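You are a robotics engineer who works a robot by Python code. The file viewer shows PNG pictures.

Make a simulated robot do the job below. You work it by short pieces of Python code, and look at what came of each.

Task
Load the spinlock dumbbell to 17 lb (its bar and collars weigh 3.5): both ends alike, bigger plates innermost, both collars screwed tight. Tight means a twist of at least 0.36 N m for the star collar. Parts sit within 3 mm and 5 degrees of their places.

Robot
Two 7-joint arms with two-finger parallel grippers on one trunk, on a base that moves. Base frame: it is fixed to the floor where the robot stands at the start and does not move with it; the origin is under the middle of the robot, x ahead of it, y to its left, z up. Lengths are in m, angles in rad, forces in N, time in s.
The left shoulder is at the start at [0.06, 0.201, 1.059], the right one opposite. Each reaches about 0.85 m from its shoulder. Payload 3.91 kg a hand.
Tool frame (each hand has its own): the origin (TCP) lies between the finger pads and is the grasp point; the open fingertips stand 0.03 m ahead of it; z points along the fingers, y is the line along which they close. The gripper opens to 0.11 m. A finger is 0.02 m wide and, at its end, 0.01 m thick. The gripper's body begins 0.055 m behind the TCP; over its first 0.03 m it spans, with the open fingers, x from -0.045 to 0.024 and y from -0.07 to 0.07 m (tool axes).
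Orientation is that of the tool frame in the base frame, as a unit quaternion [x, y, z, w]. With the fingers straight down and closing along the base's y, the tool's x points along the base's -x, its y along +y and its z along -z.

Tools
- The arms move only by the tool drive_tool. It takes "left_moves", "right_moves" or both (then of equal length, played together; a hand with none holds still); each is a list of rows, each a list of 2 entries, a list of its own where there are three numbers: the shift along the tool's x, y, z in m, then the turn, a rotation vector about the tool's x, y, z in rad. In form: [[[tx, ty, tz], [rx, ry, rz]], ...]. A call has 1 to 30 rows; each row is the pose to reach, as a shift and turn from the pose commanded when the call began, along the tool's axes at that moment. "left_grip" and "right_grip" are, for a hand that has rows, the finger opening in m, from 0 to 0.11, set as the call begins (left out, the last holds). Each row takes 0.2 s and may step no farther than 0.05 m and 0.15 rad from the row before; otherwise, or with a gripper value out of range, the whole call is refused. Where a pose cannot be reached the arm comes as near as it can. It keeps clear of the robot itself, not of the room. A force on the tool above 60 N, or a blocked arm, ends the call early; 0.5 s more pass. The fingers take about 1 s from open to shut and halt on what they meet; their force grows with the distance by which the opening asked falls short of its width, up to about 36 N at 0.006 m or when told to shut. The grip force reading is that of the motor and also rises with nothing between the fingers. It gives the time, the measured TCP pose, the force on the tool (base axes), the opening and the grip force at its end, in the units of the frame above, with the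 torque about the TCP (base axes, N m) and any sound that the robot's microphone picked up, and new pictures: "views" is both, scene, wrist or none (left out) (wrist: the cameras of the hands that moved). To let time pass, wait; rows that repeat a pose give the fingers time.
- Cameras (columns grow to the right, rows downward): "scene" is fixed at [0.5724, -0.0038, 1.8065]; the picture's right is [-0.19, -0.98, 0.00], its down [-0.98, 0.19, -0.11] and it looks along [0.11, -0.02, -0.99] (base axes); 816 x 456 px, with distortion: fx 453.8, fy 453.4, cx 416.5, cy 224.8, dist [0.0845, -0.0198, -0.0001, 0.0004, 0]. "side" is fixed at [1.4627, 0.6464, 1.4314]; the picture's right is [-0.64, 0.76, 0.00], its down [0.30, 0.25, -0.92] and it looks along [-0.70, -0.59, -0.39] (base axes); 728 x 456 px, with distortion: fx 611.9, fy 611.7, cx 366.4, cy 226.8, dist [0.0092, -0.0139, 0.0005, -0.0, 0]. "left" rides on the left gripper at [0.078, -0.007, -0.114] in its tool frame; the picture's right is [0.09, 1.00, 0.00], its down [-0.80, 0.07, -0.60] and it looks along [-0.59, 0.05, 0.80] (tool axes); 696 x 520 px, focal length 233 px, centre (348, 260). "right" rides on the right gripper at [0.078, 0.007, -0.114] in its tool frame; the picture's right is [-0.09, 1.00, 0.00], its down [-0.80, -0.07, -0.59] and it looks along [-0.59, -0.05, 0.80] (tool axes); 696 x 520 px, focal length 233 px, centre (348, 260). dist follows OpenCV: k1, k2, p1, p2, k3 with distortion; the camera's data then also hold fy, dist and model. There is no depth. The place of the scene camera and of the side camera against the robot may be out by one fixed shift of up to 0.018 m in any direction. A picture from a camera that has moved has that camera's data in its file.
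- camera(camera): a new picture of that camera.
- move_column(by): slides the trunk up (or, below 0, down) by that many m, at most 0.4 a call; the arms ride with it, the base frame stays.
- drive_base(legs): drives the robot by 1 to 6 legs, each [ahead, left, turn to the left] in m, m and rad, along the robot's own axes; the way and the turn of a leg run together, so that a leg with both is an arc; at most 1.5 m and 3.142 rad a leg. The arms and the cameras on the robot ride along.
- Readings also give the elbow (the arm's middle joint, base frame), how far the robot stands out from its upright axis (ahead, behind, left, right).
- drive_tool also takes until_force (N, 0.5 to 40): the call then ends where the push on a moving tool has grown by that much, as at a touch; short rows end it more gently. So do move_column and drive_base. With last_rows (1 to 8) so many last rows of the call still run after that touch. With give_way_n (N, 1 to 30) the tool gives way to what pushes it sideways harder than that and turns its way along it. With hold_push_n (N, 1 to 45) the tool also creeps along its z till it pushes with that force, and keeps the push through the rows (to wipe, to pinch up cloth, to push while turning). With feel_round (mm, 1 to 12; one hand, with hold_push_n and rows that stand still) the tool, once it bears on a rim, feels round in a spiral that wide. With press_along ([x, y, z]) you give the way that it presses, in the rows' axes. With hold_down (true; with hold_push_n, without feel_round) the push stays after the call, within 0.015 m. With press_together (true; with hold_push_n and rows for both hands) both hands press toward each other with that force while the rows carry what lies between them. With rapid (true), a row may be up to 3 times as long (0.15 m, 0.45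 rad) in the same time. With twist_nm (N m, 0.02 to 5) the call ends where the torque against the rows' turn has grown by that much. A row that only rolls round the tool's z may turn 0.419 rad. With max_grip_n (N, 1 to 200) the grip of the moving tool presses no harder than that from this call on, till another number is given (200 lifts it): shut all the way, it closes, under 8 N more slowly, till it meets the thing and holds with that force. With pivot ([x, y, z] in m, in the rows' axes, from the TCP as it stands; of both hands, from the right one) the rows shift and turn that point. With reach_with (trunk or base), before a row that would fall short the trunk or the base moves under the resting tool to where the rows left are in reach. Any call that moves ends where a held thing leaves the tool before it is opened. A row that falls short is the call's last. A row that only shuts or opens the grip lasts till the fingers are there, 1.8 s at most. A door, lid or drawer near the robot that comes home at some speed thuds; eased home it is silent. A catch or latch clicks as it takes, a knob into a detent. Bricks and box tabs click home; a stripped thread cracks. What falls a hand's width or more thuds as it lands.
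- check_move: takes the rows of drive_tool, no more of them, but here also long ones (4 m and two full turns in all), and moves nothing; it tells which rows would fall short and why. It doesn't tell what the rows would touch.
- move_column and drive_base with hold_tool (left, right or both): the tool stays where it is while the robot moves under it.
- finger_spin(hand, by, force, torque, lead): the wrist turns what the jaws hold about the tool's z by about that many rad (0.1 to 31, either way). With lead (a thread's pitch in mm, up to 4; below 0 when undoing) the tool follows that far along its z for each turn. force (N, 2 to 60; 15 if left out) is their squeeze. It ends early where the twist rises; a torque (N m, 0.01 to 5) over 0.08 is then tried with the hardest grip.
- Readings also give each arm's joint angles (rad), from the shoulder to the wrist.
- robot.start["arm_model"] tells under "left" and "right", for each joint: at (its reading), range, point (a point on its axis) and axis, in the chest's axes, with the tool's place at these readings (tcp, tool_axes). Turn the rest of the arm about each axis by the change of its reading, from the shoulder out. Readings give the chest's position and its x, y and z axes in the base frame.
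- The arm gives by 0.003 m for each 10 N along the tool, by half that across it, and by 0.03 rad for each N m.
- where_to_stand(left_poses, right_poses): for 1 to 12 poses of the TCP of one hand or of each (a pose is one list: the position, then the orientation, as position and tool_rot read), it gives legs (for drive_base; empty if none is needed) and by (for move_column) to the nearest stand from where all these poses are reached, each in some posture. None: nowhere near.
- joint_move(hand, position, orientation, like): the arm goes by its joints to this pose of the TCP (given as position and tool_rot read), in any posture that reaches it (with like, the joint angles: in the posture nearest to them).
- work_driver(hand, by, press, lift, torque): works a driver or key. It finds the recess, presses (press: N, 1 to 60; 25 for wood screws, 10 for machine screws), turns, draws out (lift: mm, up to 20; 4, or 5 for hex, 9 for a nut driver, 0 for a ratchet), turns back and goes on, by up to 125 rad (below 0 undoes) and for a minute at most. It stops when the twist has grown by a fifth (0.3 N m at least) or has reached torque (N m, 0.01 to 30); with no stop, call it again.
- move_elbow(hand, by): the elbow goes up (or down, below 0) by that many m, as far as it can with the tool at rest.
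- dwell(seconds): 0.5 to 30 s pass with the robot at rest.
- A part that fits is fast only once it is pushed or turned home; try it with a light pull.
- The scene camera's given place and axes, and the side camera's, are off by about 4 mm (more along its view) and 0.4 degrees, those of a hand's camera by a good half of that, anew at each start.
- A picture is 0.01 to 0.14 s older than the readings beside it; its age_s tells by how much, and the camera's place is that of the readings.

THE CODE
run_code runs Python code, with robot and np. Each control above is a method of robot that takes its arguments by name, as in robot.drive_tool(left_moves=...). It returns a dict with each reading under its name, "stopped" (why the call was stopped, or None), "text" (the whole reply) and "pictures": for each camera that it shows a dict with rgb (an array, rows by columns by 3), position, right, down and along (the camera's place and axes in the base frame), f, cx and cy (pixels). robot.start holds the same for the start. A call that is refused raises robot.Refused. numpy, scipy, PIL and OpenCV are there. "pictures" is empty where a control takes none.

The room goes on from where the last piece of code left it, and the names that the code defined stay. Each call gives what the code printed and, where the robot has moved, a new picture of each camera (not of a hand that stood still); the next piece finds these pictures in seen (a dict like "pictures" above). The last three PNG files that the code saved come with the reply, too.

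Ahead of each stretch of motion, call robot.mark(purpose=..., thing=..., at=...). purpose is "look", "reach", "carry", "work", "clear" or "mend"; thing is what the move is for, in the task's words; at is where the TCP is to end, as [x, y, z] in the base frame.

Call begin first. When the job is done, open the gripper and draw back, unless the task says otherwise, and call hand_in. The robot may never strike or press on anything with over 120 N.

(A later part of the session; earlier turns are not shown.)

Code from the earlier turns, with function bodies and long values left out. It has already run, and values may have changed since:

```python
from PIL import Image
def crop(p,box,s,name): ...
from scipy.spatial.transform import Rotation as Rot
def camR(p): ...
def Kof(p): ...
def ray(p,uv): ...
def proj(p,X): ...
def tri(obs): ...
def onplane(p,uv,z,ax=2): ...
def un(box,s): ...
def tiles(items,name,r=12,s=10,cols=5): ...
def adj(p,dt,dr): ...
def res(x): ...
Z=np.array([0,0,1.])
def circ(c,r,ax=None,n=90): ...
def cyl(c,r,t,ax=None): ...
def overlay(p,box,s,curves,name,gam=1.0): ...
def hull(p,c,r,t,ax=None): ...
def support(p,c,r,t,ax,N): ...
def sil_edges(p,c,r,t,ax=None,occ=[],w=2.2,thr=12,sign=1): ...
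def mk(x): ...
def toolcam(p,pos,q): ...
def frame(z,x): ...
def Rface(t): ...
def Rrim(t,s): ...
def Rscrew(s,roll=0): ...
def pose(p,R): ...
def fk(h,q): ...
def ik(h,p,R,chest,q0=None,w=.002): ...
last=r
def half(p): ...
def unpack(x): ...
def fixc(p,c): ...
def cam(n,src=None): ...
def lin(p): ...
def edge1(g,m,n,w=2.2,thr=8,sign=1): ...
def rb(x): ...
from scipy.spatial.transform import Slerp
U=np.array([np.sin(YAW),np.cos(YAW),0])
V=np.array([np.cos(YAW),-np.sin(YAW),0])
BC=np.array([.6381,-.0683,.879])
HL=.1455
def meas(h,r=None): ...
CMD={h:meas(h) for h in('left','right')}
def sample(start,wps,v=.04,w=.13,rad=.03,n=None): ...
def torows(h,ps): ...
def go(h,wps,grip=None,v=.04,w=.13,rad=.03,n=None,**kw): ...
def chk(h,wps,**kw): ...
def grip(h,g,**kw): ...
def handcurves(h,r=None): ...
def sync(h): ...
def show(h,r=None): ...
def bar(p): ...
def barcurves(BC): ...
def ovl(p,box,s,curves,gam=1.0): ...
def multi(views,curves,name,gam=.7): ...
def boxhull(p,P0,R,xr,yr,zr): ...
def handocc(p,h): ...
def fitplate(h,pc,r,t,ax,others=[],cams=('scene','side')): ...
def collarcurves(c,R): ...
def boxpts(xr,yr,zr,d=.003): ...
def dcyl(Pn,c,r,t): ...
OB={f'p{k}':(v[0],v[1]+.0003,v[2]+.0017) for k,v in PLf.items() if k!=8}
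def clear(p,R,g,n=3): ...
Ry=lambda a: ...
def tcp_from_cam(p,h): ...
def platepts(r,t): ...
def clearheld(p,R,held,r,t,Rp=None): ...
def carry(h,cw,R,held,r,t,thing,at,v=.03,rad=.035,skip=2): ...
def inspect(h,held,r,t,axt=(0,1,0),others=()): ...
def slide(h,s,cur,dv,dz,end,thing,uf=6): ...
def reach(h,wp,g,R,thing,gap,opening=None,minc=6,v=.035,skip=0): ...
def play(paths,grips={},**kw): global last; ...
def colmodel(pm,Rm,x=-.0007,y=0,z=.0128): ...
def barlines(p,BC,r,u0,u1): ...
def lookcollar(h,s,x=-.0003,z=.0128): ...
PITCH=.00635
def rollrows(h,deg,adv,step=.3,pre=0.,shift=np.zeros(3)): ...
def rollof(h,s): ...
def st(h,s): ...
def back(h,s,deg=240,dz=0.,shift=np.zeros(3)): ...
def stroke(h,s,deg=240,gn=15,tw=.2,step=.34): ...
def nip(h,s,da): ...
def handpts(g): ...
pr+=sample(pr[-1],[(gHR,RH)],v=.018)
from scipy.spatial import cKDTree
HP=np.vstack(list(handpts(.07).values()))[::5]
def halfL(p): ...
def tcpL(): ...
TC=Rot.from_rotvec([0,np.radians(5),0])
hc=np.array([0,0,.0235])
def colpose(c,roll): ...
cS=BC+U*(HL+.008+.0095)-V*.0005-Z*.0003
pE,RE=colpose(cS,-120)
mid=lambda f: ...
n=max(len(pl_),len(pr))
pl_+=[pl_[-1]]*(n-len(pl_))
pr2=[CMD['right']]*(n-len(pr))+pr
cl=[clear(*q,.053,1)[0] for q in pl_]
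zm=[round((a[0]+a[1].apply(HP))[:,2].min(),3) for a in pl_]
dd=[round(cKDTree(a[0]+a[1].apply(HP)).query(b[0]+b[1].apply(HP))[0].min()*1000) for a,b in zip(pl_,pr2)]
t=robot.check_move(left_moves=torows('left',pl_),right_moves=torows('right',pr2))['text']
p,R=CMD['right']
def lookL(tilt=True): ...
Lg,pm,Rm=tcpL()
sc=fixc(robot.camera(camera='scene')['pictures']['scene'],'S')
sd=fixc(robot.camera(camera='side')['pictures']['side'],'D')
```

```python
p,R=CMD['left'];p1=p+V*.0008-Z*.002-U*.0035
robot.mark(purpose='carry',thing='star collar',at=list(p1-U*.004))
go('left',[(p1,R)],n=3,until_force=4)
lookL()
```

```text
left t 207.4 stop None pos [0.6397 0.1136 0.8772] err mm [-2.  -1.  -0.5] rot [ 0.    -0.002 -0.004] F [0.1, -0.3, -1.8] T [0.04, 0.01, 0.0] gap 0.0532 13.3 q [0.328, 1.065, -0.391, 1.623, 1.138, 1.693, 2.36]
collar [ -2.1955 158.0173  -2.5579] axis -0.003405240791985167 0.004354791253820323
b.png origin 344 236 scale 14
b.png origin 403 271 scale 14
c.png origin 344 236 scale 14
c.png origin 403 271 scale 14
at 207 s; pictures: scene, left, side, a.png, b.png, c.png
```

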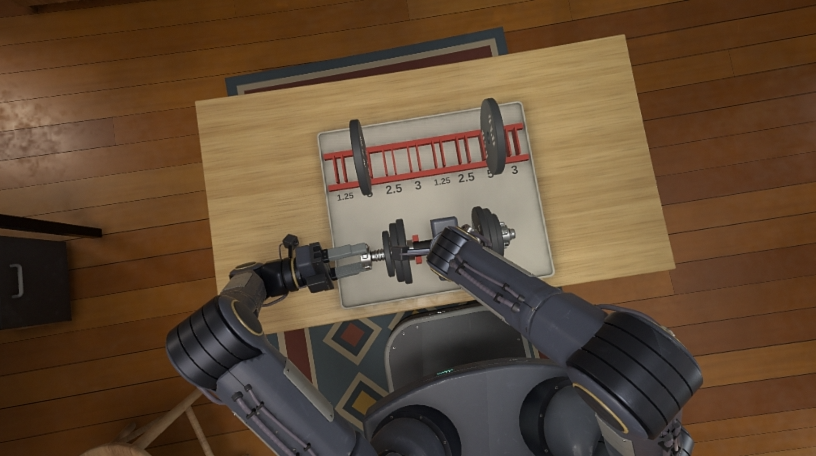

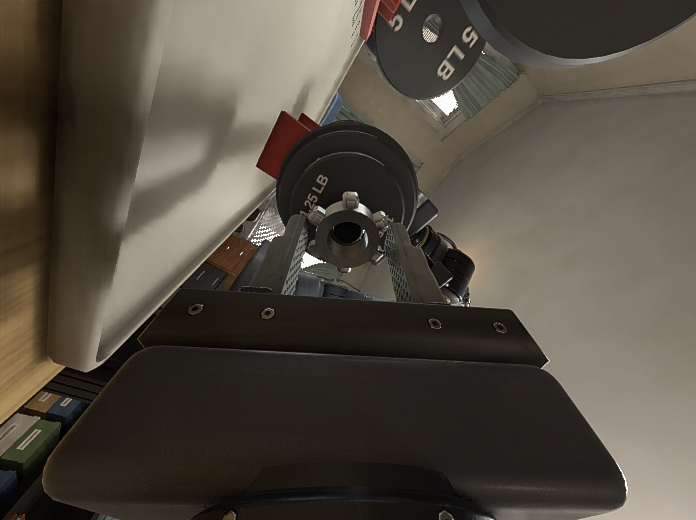

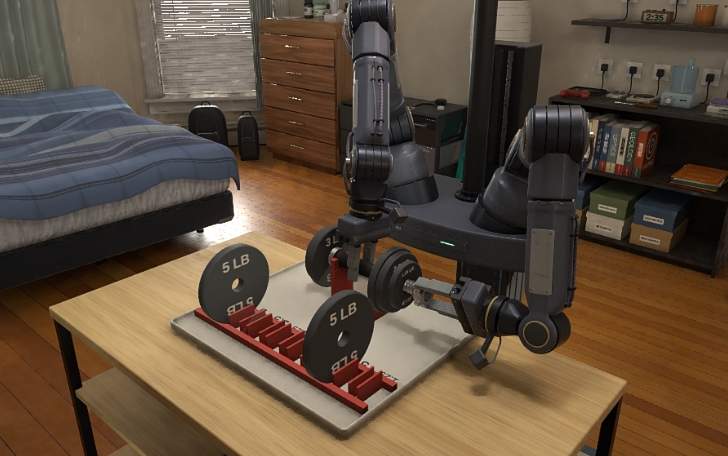

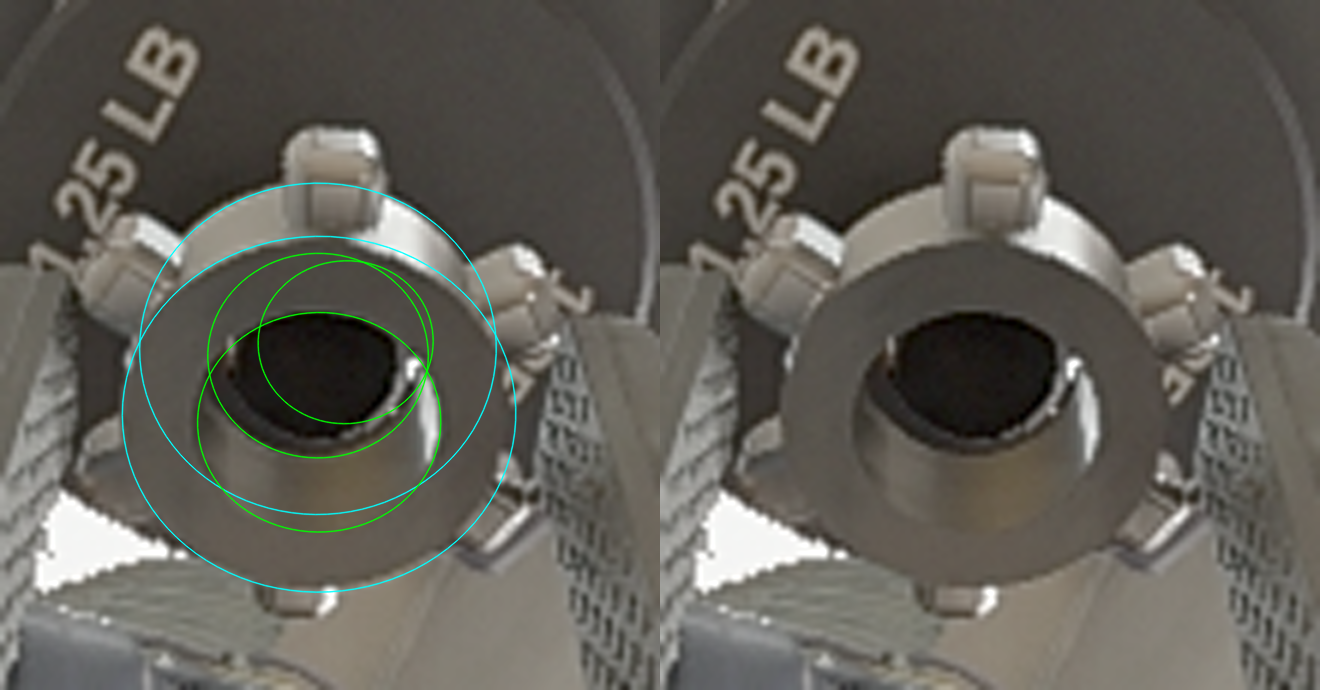

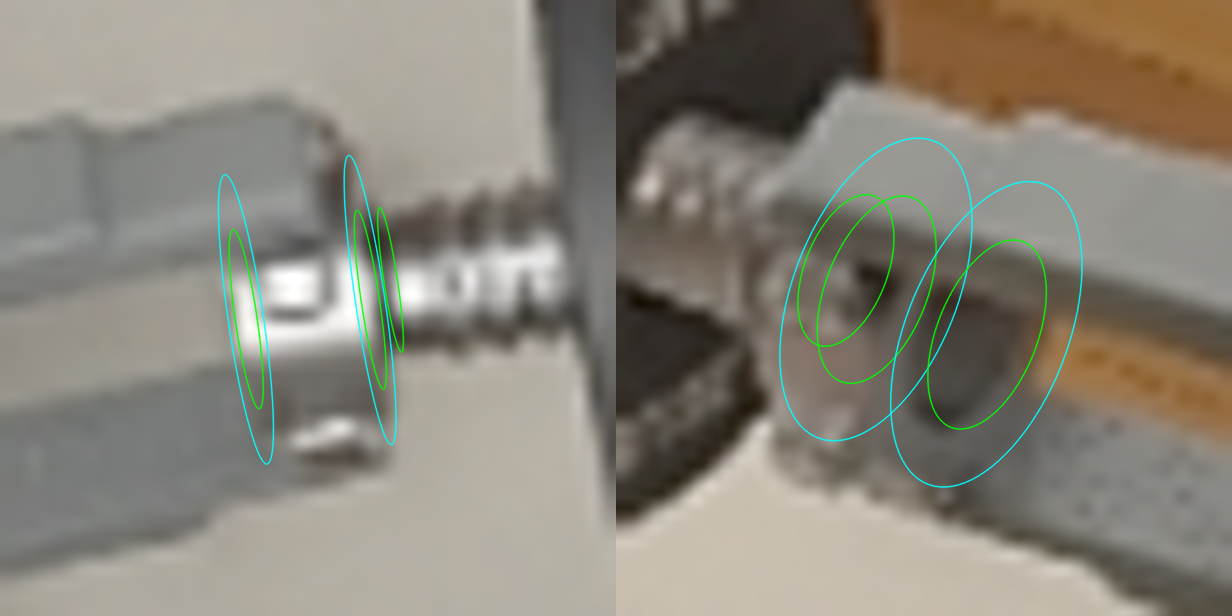

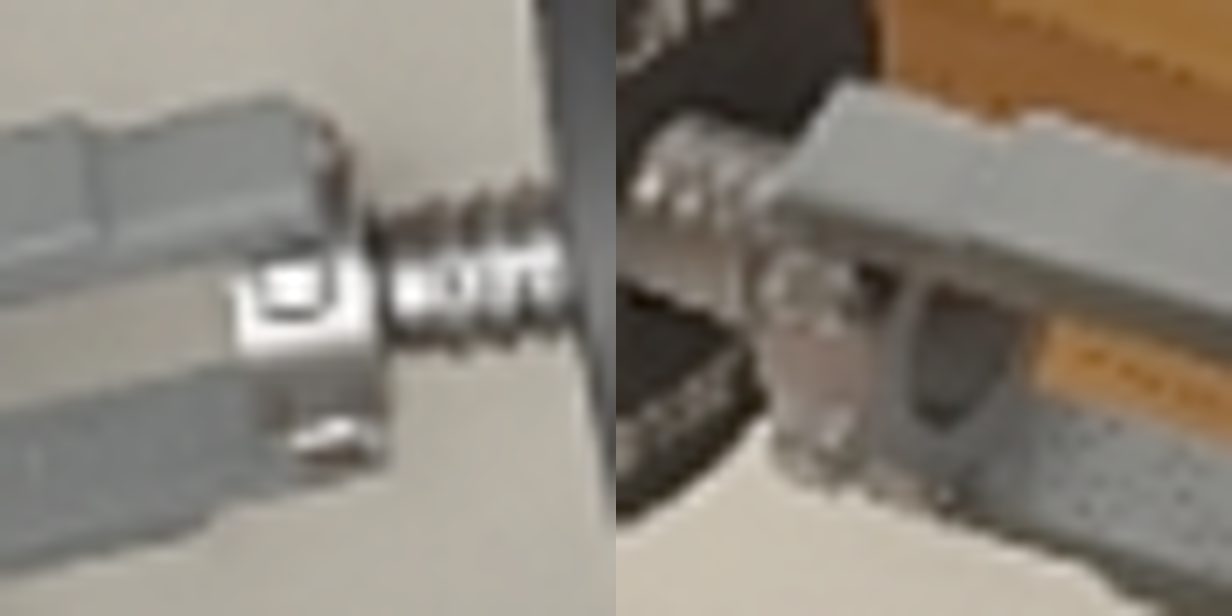

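```python
p,R=CMD['left']
go('left',[(p-U*.012,R)],v=.0017,until_force=4);st('left',1)
lookL()
```

```text
left t 208.6 stop stopped in row 4 (left hand): the force on the tool changed by as much as was asked; the commanded pose now lies on the row's line, as far along as the tool got pos [0.6393 0.1113 0.8784] err mm [-2.3  0.   0.7] rot [-0.008  0.    -0.002] F [-2.8, -0.2, 1.3] T [-0.12, -0.01, -0.08] gap 0.0532 13.8 q [0.325, 1.063, -0.387, 1.628, 1.138, 1.693, 2.36]
    {'stopped in row 4 (left hand)': "the force on the tool changed by as much as was asked; the commanded pose now lies on the row's line, as far along as the tool got"}
   >> bar [ -3.7 179.6  -0.6] cmd [ -1.5 179.6  -1.3] roll -120 twist -0.013 other [2.8, -0.5, 1.6] [-0.02, -0.04, 0.02]
collar [ -3.3124 155.8997  -1.3852] axis -0.006239938636261538 0.00813026439825909
b.png origin 345 236 scale 14
b.png origin 403 270 scale 14
c.png origin 345 236 scale 14
c.png origin 403 270 scale 14
at 209 s; pictures: scene, side, a.png, b.png, c.png
```

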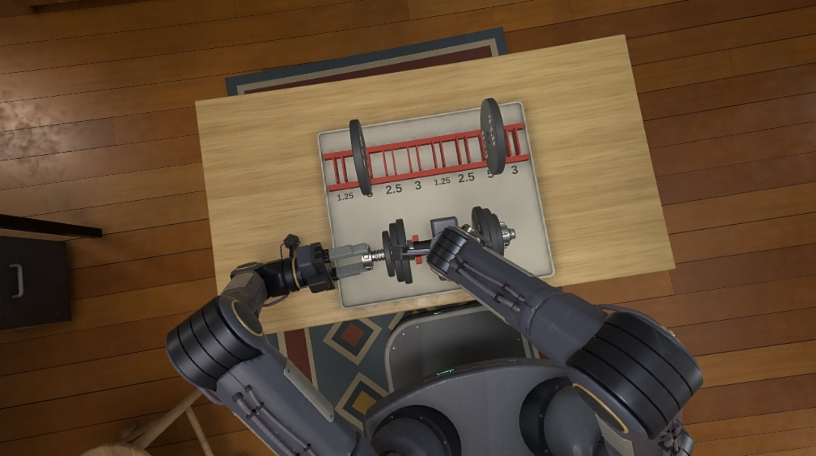

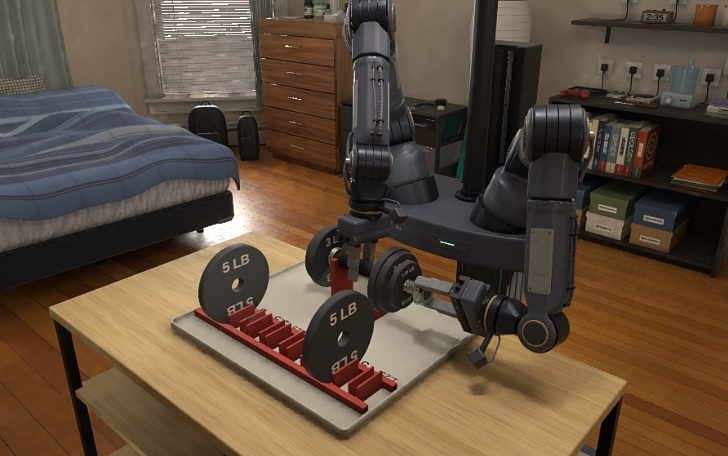

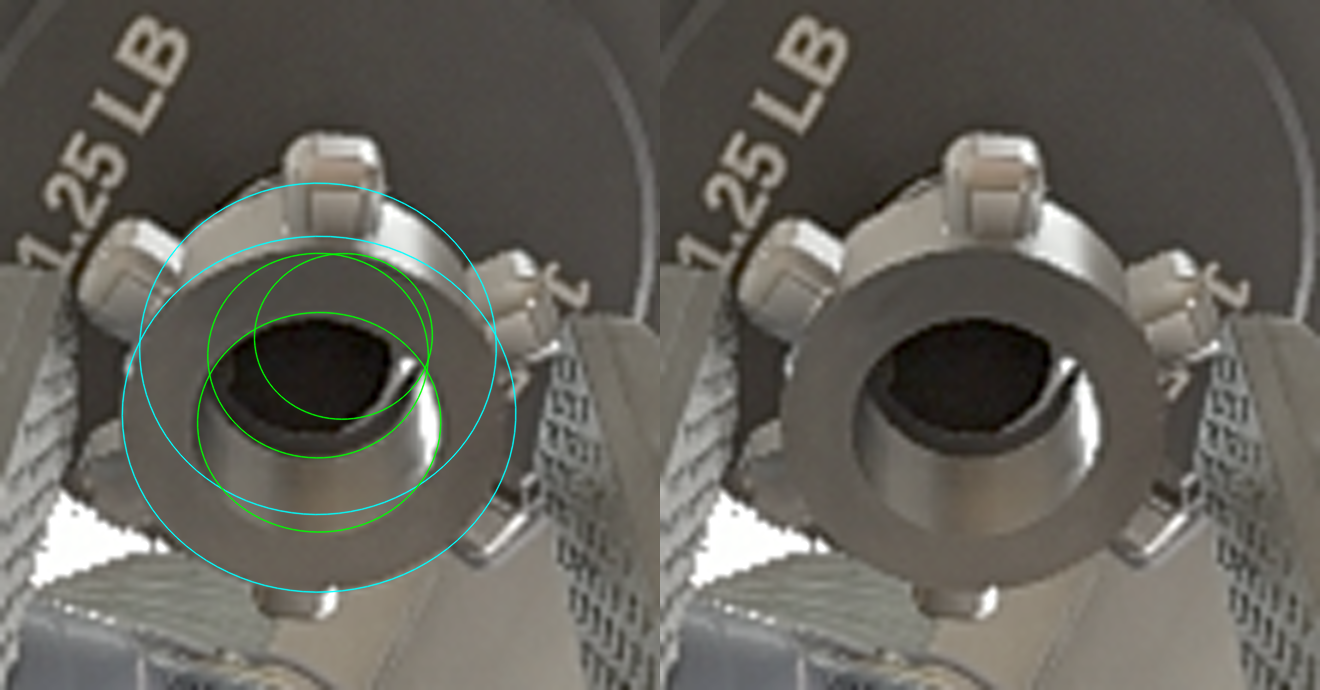

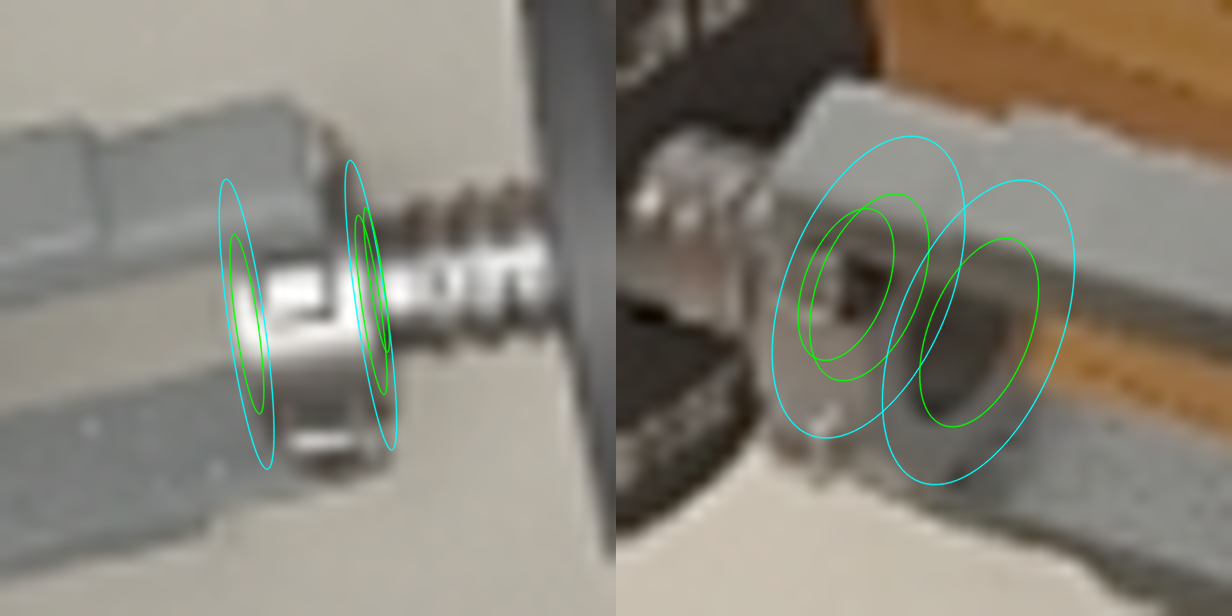

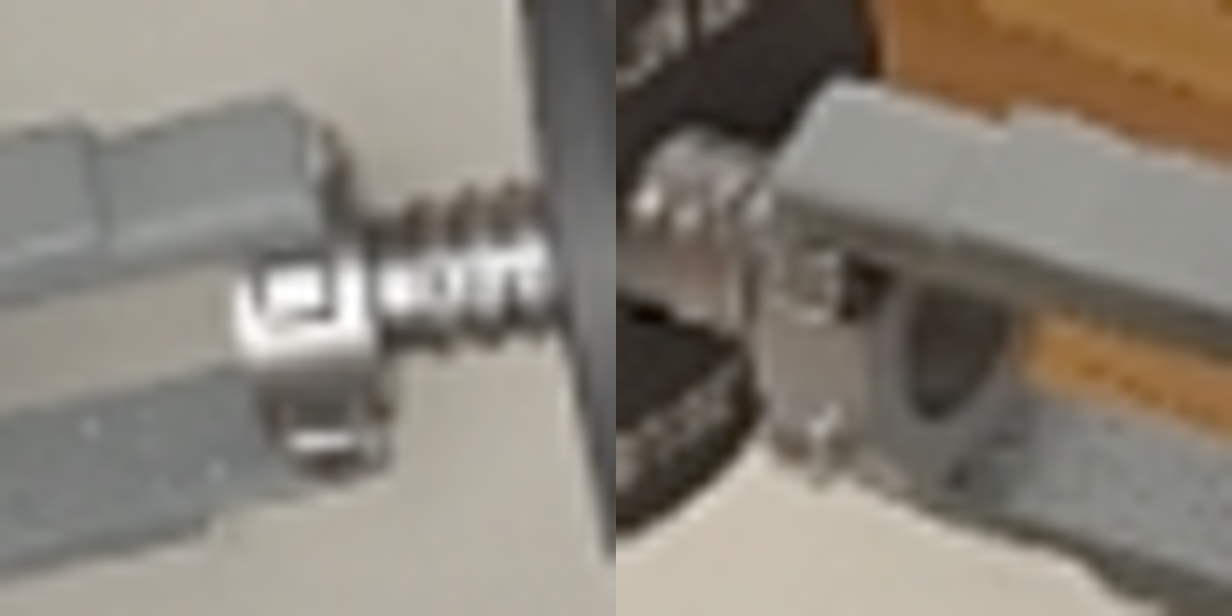

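```python
def conerows(deg,pre=0.,shift=np.zeros(3)):
    p,R=CMD['left'];c=p+R.apply(hc)+shift-U*pre;a=np.radians(deg);n=int(np.ceil(a/.14+1));wt=np.ones(n);wt[0]=wt[-1]=.5;out=[]
    for k in np.cumsum(wt)/wt.sum():
        Rk=Rot.from_rotvec(-U*a*k)*R;out.append((c-U*PITCH*deg/360*k-Rk.apply(hc),Rk))
    return out
robot.mark(purpose='work',thing='star collar',at=list(BC+U*.148))
p,R=CMD['left'];sh=-V*.0007+Z*.0006
play({'left':[(p+sh-U*.002,R)]+conerows(120,.002,sh)},twist_nm=.25);st('left',1)
lookL()
```

```text
left t 212.4 stop None pos [0.6405 0.1094 0.8752] err mm [-2.   2.3 -0.1] rot [-0.005 -0.001  0.002] F [1.0, 2.1, 1.9] T [0.03, 0.07, -0.03] gap 0.0532 13.8 q [0.569, 1.114, -0.033, 1.527, 0.923, 1.632, 0.396]
   >> bar [ -2.5 177.7  -3.8] cmd [ -0.4 175.5  -3.7] roll 0 twist 0.071 other [0.7, -0.4, 0.6] [-0.1, -0.05, -0.02]
collar [ -2.9426 153.501   -3.0331] axis -0.0007426212266513784 -0.0007665192166432244
b.png origin 346 236 scale 14
b.png origin 401 270 scale 14
c.png origin 346 236 scale 14
c.png origin 401 270 scale 14
at 212 s; pictures: scene, left, side, a.png, b.png, c.png
```

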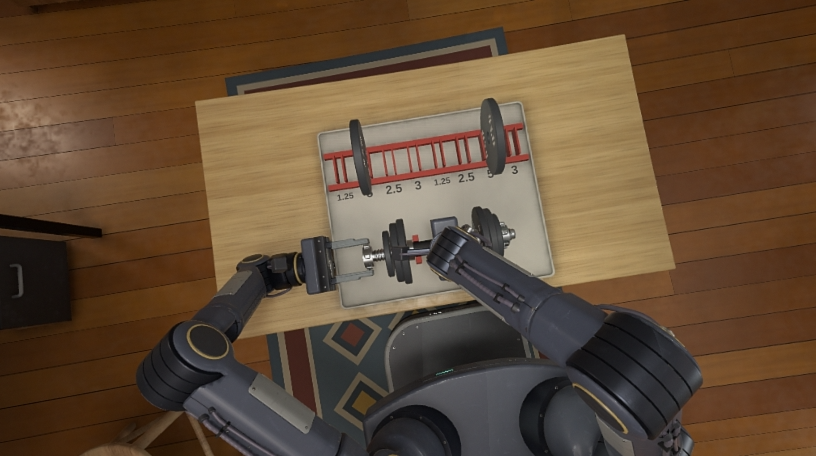

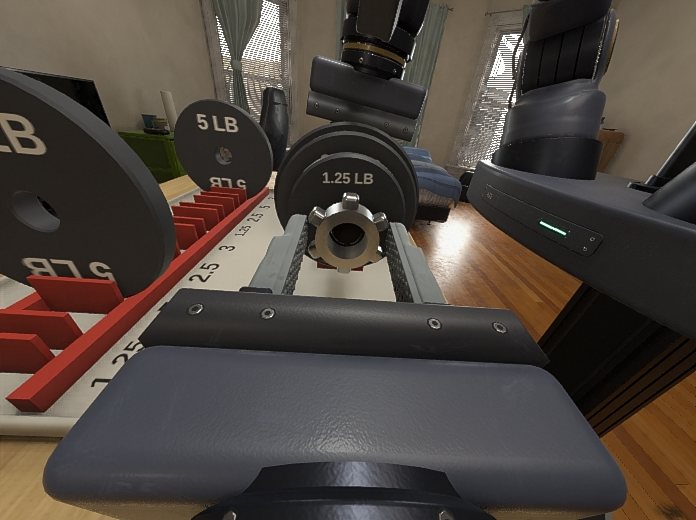

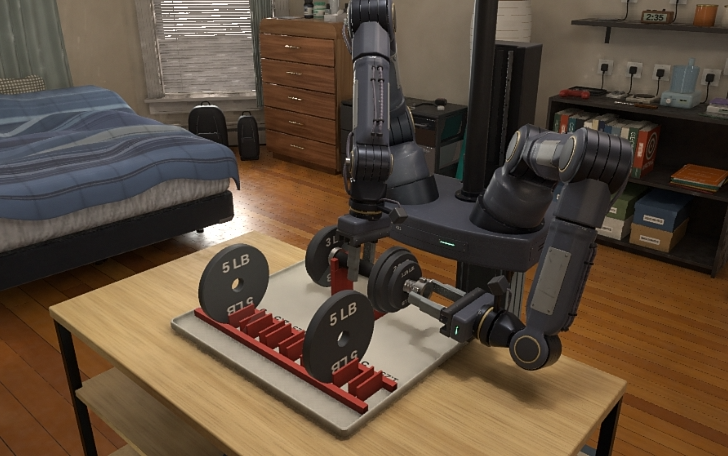

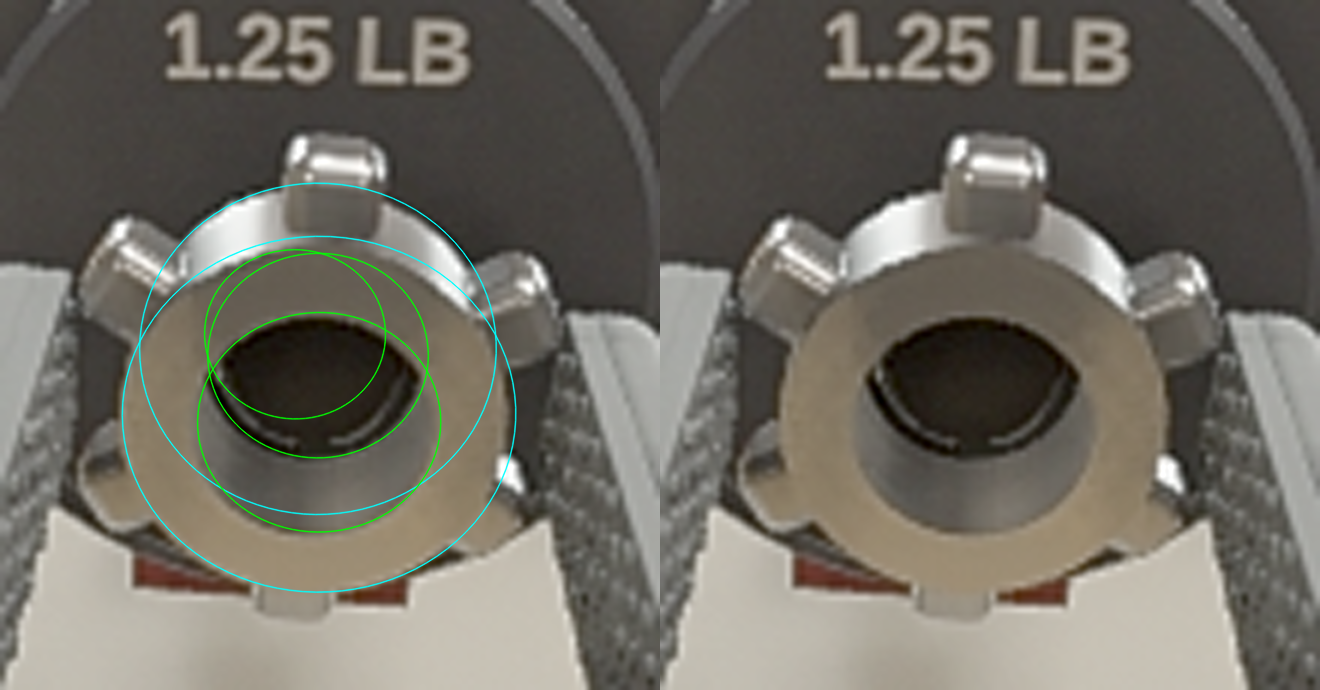

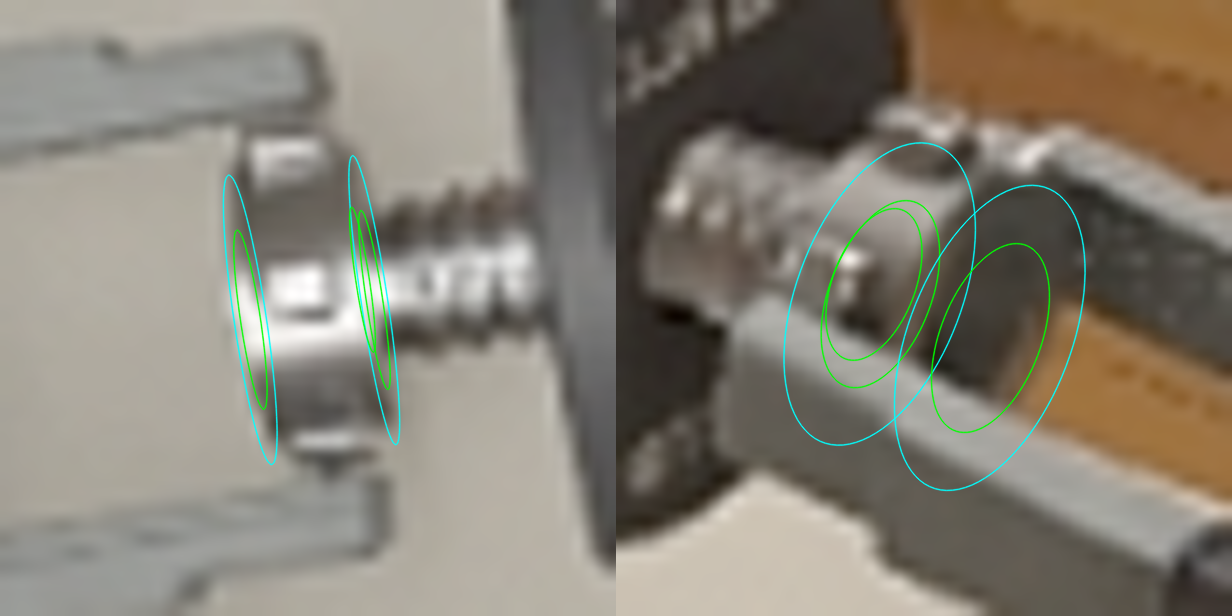

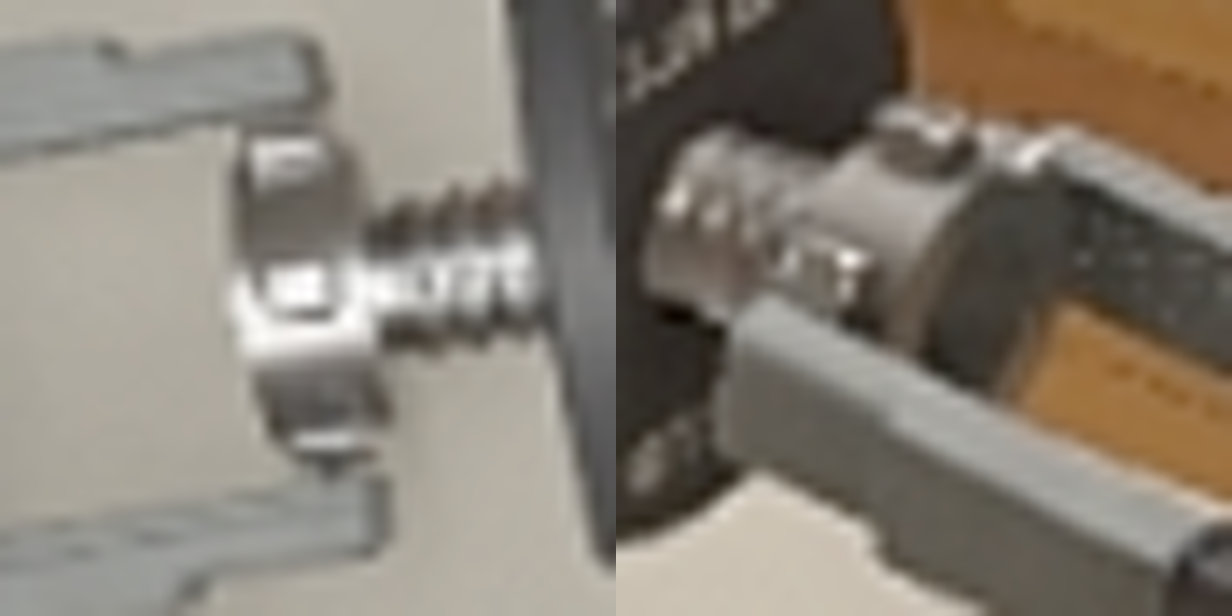

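```python
play({'left':conerows(120,0,Z*.0005)},twist_nm=.25);st('left',1)
if not last['stopped']:
    p,R=CMD['left'];play({'left':[(p+U*.002,R)]+[(p+U*.0035,R)]*3});st('left',1)
lookL()
```

```text
left t 215.9 stop None pos [0.6422 0.1069 0.879 ] err mm [-2.   2.   0.2] rot [ 0.002  0.001 -0.003] F [-1.2, 1.4, -0.8] T [0.01, 0.05, 0.03] gap 0.0532 14.0 q [0.789, 1.096, 0.363, 1.52, 0.565, 1.401, -1.438]
   >> bar [ -0.7 175.2   0. ] cmd [  1.4 173.3  -0.2] roll 120 twist 0.05 other [2.1, -1.5, 0.4] [-0.06, -0.05, 0.01]
left t 216.7 stop None pos [0.6423 0.1069 0.879 ] err mm [-2.  -1.5  0.2] rot [ 0.002 -0.002 -0.003] F [-2.3, -3.2, -2.3] T [0.1, 0.0, 0.07] gap 0.0532 13.9 q [0.789, 1.096, 0.363, 1.518, 0.564, 1.403, -1.438]
    {'left_mean force': [-2.8, -3.25, -1.66], 'right_mean force': [1.15, -0.12, 1.23]}
   >> bar [ -0.6 175.2   0. ] cmd [  1.4 176.8  -0.2] roll 120 twist 0.003 other [2.0, -0.2, 1.5] [0.05, 0.01, 0.01]
collar [ -1.867  151.3863  -1.9103] axis -0.0027892183403124137 -0.0031736597191961563
b.png origin 347 235 scale 14
b.png origin 400 269 scale 14
c.png origin 347 235 scale 14
c.png origin 400 269 scale 14
at 217 s; pictures: scene, left, side, a.png, b.png, c.png
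```

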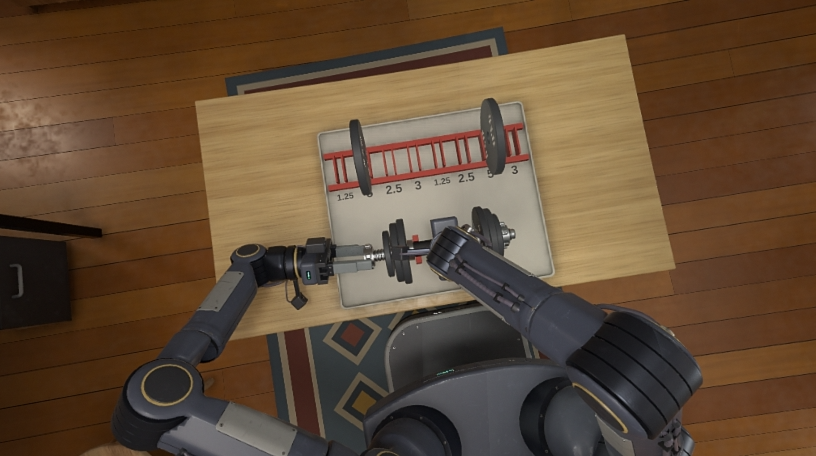

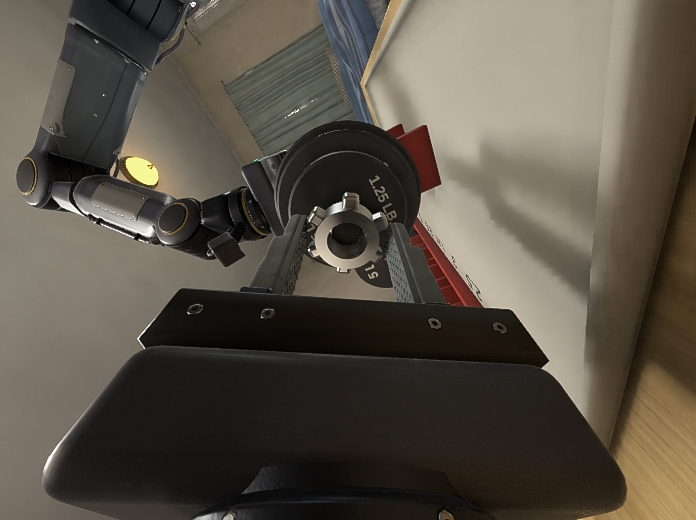

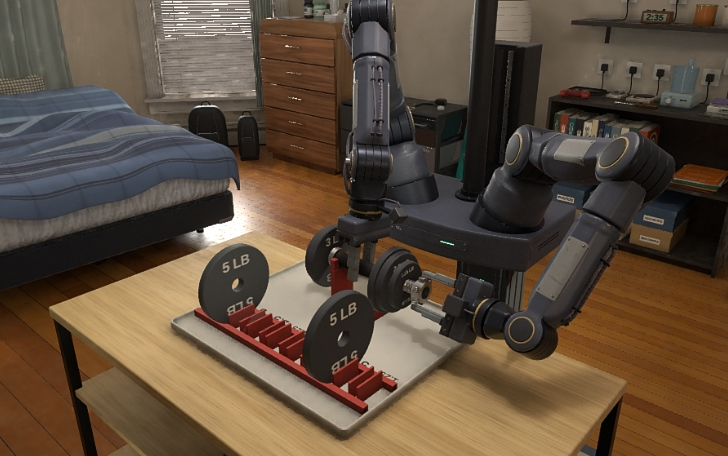

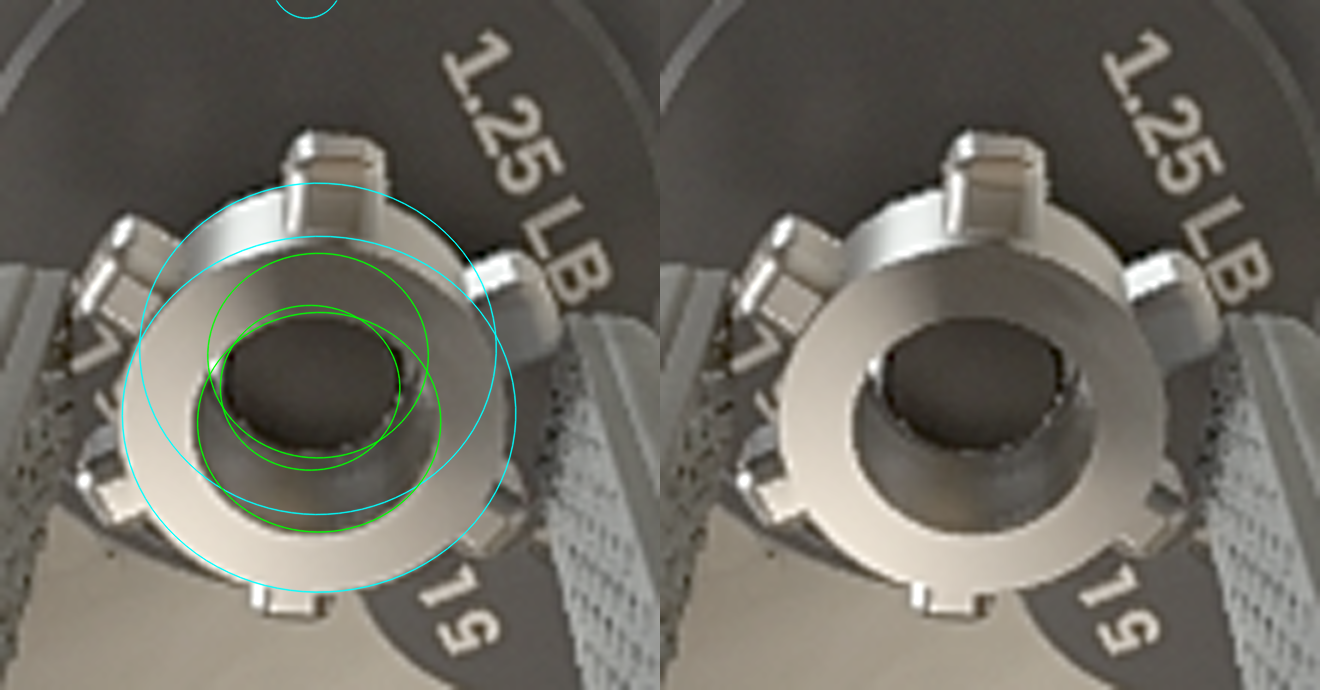

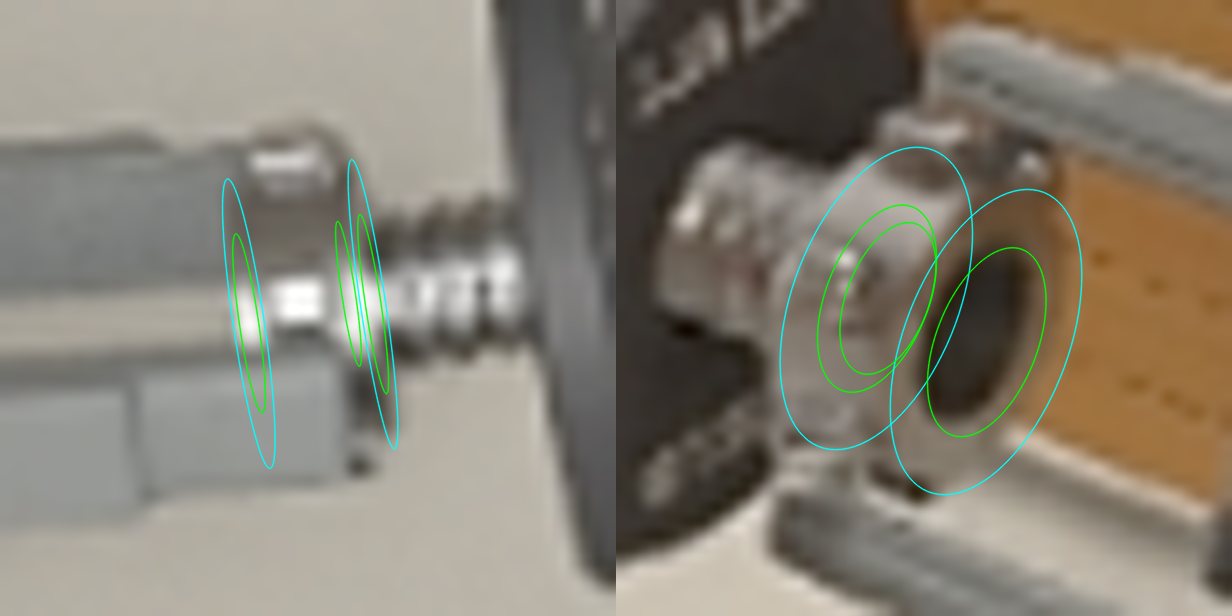

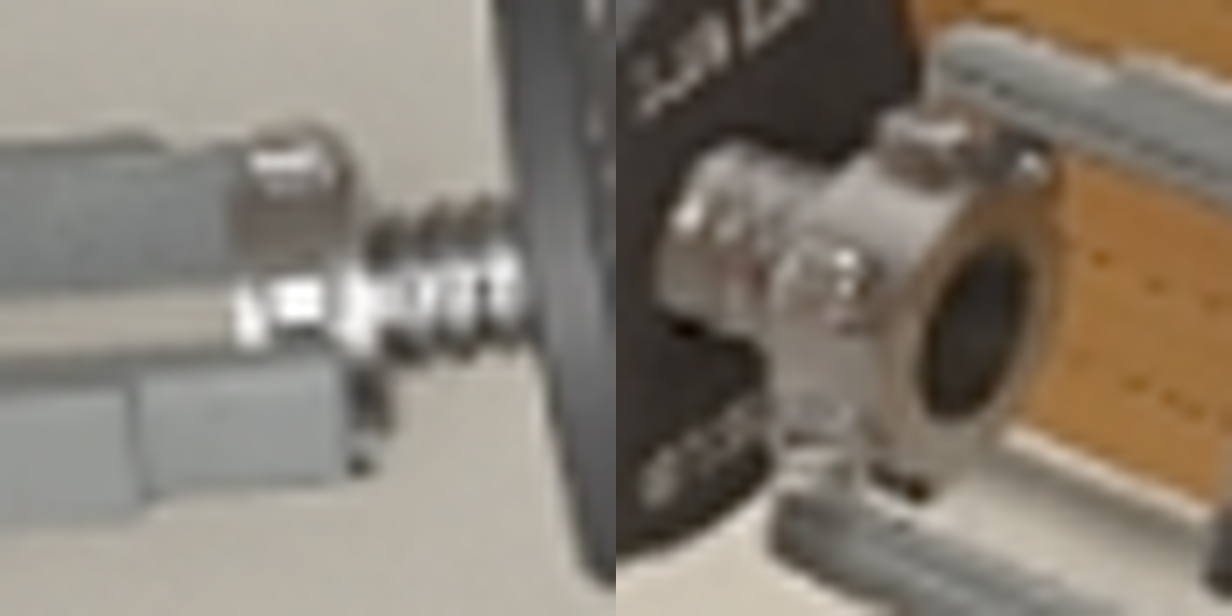

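```python
p,R=CMD['left'];pA=BC+U*.1755-V*.0011-Z*.0016
save=CMD['left'];CMD['left']=(pA,Rscrew(1,120));rb_=rollrows('left',-240,0,step=.4);CMD['left']=save
try:
    play({'left':[(p-U*.0015,R)]*3+[(pA,Rscrew(1,120))]+rb_},{'left':.07})
except robot.Refused as e:
    print('refused',e);play({'left':[(p-U*.0015,R)]*3+[(pA,Rscrew(1,120))]},{'left':.07});play({'left':rb_})
ok=not last['stopped'] and stroke('left',1)
for i in range(4):
    if not ok or np.linalg.norm(last['left_wrist_force'])>12:break
    ok=back('left',1) and stroke('left',1)
lookL(False)
```

```text
left t 220.3 stop None pos [0.6399 0.1072 0.8773] err mm [-1.9  0.  -0.1] rot [-0.004  0.004 -0.002] F [-0.1, 0.1, 0.9] T [-0.02, 0.02, 0.0] gap 0.0702 0.0 q [0.321, 1.107, -0.377, 1.562, 1.103, 1.754, 2.386]
left t 222.0 stop None pos [0.6403 0.1071 0.8774] err mm [-1.5 -0.1  0. ] rot [-0.003 -0.003 -0.001] F [0.9, -0.2, 3.1] T [0.1, -0.04, -0.05] gap 0.053 13.9 q [0.323, 1.107, -0.375, 1.56, 1.103, 1.752, 2.382]
    {'left_mean force': [0.53, 0.12, 1.07], 'right_mean force': [1.19, -0.42, 1.3]}
left t 225.2 stop None pos [0.6411 0.1038 0.879 ] err mm [-0.6  0.9  1.6] rot [0.001 0.    0.001] F [1.9, -0.6, 3.2] T [-0.1, 0.04, 0.0] gap 0.053 13.6 q [0.826, 1.1, 0.37, 1.574, 0.634, 1.358, -1.492]
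   >> bar [ -1.7 172.1   0. ] cmd [ -1.1 171.3  -1.6] roll 120 twist 0.037 other [0.3, -0.5, 0.7] [-0.03, -0.07, 0.0]
left t 229.1 stop None pos [0.6401 0.1042 0.8774] err mm [-1.6  1.3  0. ] rot [-0.001  0.001  0.   ] F [-0.2, 0.2, 0.5] T [0.04, 0.02, 0.0] gap 0.0702 0.0 q [0.321, 1.101, -0.365, 1.576, 1.103, 1.737, 2.381]
left t 230.8 stop None pos [0.6402 0.1043 0.8778] err mm [-1.5  1.4  0.4] rot [-0.005  0.    -0.001] F [-2.6, -0.1, 2.0] T [-0.28, 0.05, 0.07] gap 0.053 14.2 q [0.321, 1.103, -0.363, 1.573, 1.101, 1.738, 2.381]
    {'left_mean force': [-0.29, 0.23, 0.77], 'right_mean force': [0.99, -0.55, 1.26]}
left t 234.0 stop None pos [0.6408 0.0992 0.8785] err mm [-0.8  0.5  1.1] rot [ 0.001 -0.001  0.003] F [2.0, 1.8, 0.8] T [0.17, 0.06, 0.14] gap 0.053 14.2 q [0.81, 1.096, 0.356, 1.583, 0.653, 1.354, -1.504]
   >> bar [ -1.9 167.5  -0.5] cmd [ -1.1 167.   -1.6] roll 120 twist 0.065 other [0.1, 0.0, 1.3] [0.09, -0.09, 0.08]
left t 237.6 stop None pos [0.6392 0.1002 0.8775] err mm [-2.4  1.5  0.1] rot [0.    0.003 0.001] F [0.2, -0.5, -0.1] T [-0.01, 0.0, -0.01] gap 0.0698 0.0 q [0.307, 1.103, -0.372, 1.585, 1.112, 1.731, 2.375]
left t 239.4 stop None pos [0.6388 0.099  0.8782] err mm [-2.8  0.3  0.8] rot [-0.     0.004 -0.   ] F [1.4, 0.5, 3.9] T [-0.22, 0.05, 0.01] gap 0.053 14.4 q [0.309, 1.105, -0.37, 1.583, 1.114, 1.735, 2.379]
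    {'left_mean force': [0.37, -0.23, 1.15], 'right_mean force': [0.88, -0.44, 1.32]}
left t 242.7 stop None pos [0.6407 0.096  0.879 ] err mm [-0.8  1.5  1.6] rot [ 0.    -0.004 -0.   ] F [1.4, 0.3, 5.4] T [0.05, 0.05, 0.08] gap 0.053 14.1 q [0.798, 1.1, 0.349, 1.587, 0.661, 1.347, -1.513]
   >> bar [ -1.9 164.3   0. ] cmd [ -1.1 162.8  -1.6] roll 120 twist 0.051 other [1.0, -0.4, 0.6] [0.01, -0.03, 0.09]
left t 247.4 stop None pos [0.6397 0.0945 0.8784] err mm [-1.8  0.   1. ] rot [-0.003  0.004  0.   ] F [0.5, 0.7, -0.4] T [0.0, 0.0, 0.01] gap 0.0697 0.1 q [0.3, 1.107, -0.37, 1.587, 1.119, 1.73, 2.375]
left t 248.8 stop None pos [0.6399 0.0945 0.8786] err mm [-1.6  0.   1.2] rot [-0.002  0.001 -0.003] F [0.9, -1.3, 2.9] T [-0.01, -0.05, -0.01] gap 0.0534 13.4 q [0.3, 1.107, -0.368, 1.587, 1.119, 1.73, 2.374]
    {'left_mean force': [0.24, 0.17, 0.98], 'right_mean force': [0.56, -0.36, 1.21]}
left t 252.1 stop None pos [0.6392 0.0912 0.8768] err mm [-2.2  1.  -0.6] rot [-0.001 -0.004  0.002] F [0.8, 0.3, 2.5] T [0.09, 0.04, 0.01] gap 0.0533 12.9 q [0.791, 1.098, 0.344, 1.599, 0.67, 1.339, -1.525]
   >> bar [ -3.3 159.5  -2.2] cmd [ -1.1 158.6  -1.6] roll 120 twist 0.042 other [-0.1, -0.9, 1.4] [-0.05, -0.04, 0.06]
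left t 256.0 stop None pos [0.6392 0.0901 0.8764] err mm [-2.2 -0.1 -1. ] rot [-0.005  0.003  0.003] F [-0.5, 0.1, -0.5] T [-0.01, 0.02, -0.02] gap 0.0703 0.0 q [0.293, 1.107, -0.368, 1.597, 1.127, 1.723, 2.37]
left t 257.3 stop None pos [0.6389 0.0911 0.8775] err mm [-2.5  0.9  0.1] rot [0.    0.006 0.001] F [0.7, -0.1, 3.1] T [0.05, 0.0, -0.04] gap 0.053 9.8 q [0.291, 1.101, -0.37, 1.602, 1.127, 1.719, 2.374]
    {'left_mean force': [-0.16, -0.19, 0.12], 'right_mean force': [0.53, -0.23, 1.16]}
left t 260.5 stop None pos [0.6409 0.0873 0.8781] err mm [-0.3  1.3  0.7] rot [-0.002 -0.006  0.007] F [3.0, -1.7, 1.1] T [0.03, 0.06, 0.13] gap 0.0527 14.2 q [0.78, 1.098, 0.335, 1.607, 0.688, 1.332, -1.538]
   >> bar [ -1.5 155.6  -0.9] cmd [ -1.1 154.3  -1.6] roll 120 twist 0.061 other [0.3, 0.5, 1.9] [-0.01, -0.09, 0.04]
collar [ -1.4105 131.0175  -2.1838] axis 0.009151871040874069 0.002474281210469123
b.png origin 357 233 scale 14
b.png origin 391 266 scale 14
c.png origin 357 233 scale 14
c.png origin 391 266 scale 14
at 260 s; pictures: scene, left, side, a.png, b.png, c.png
```

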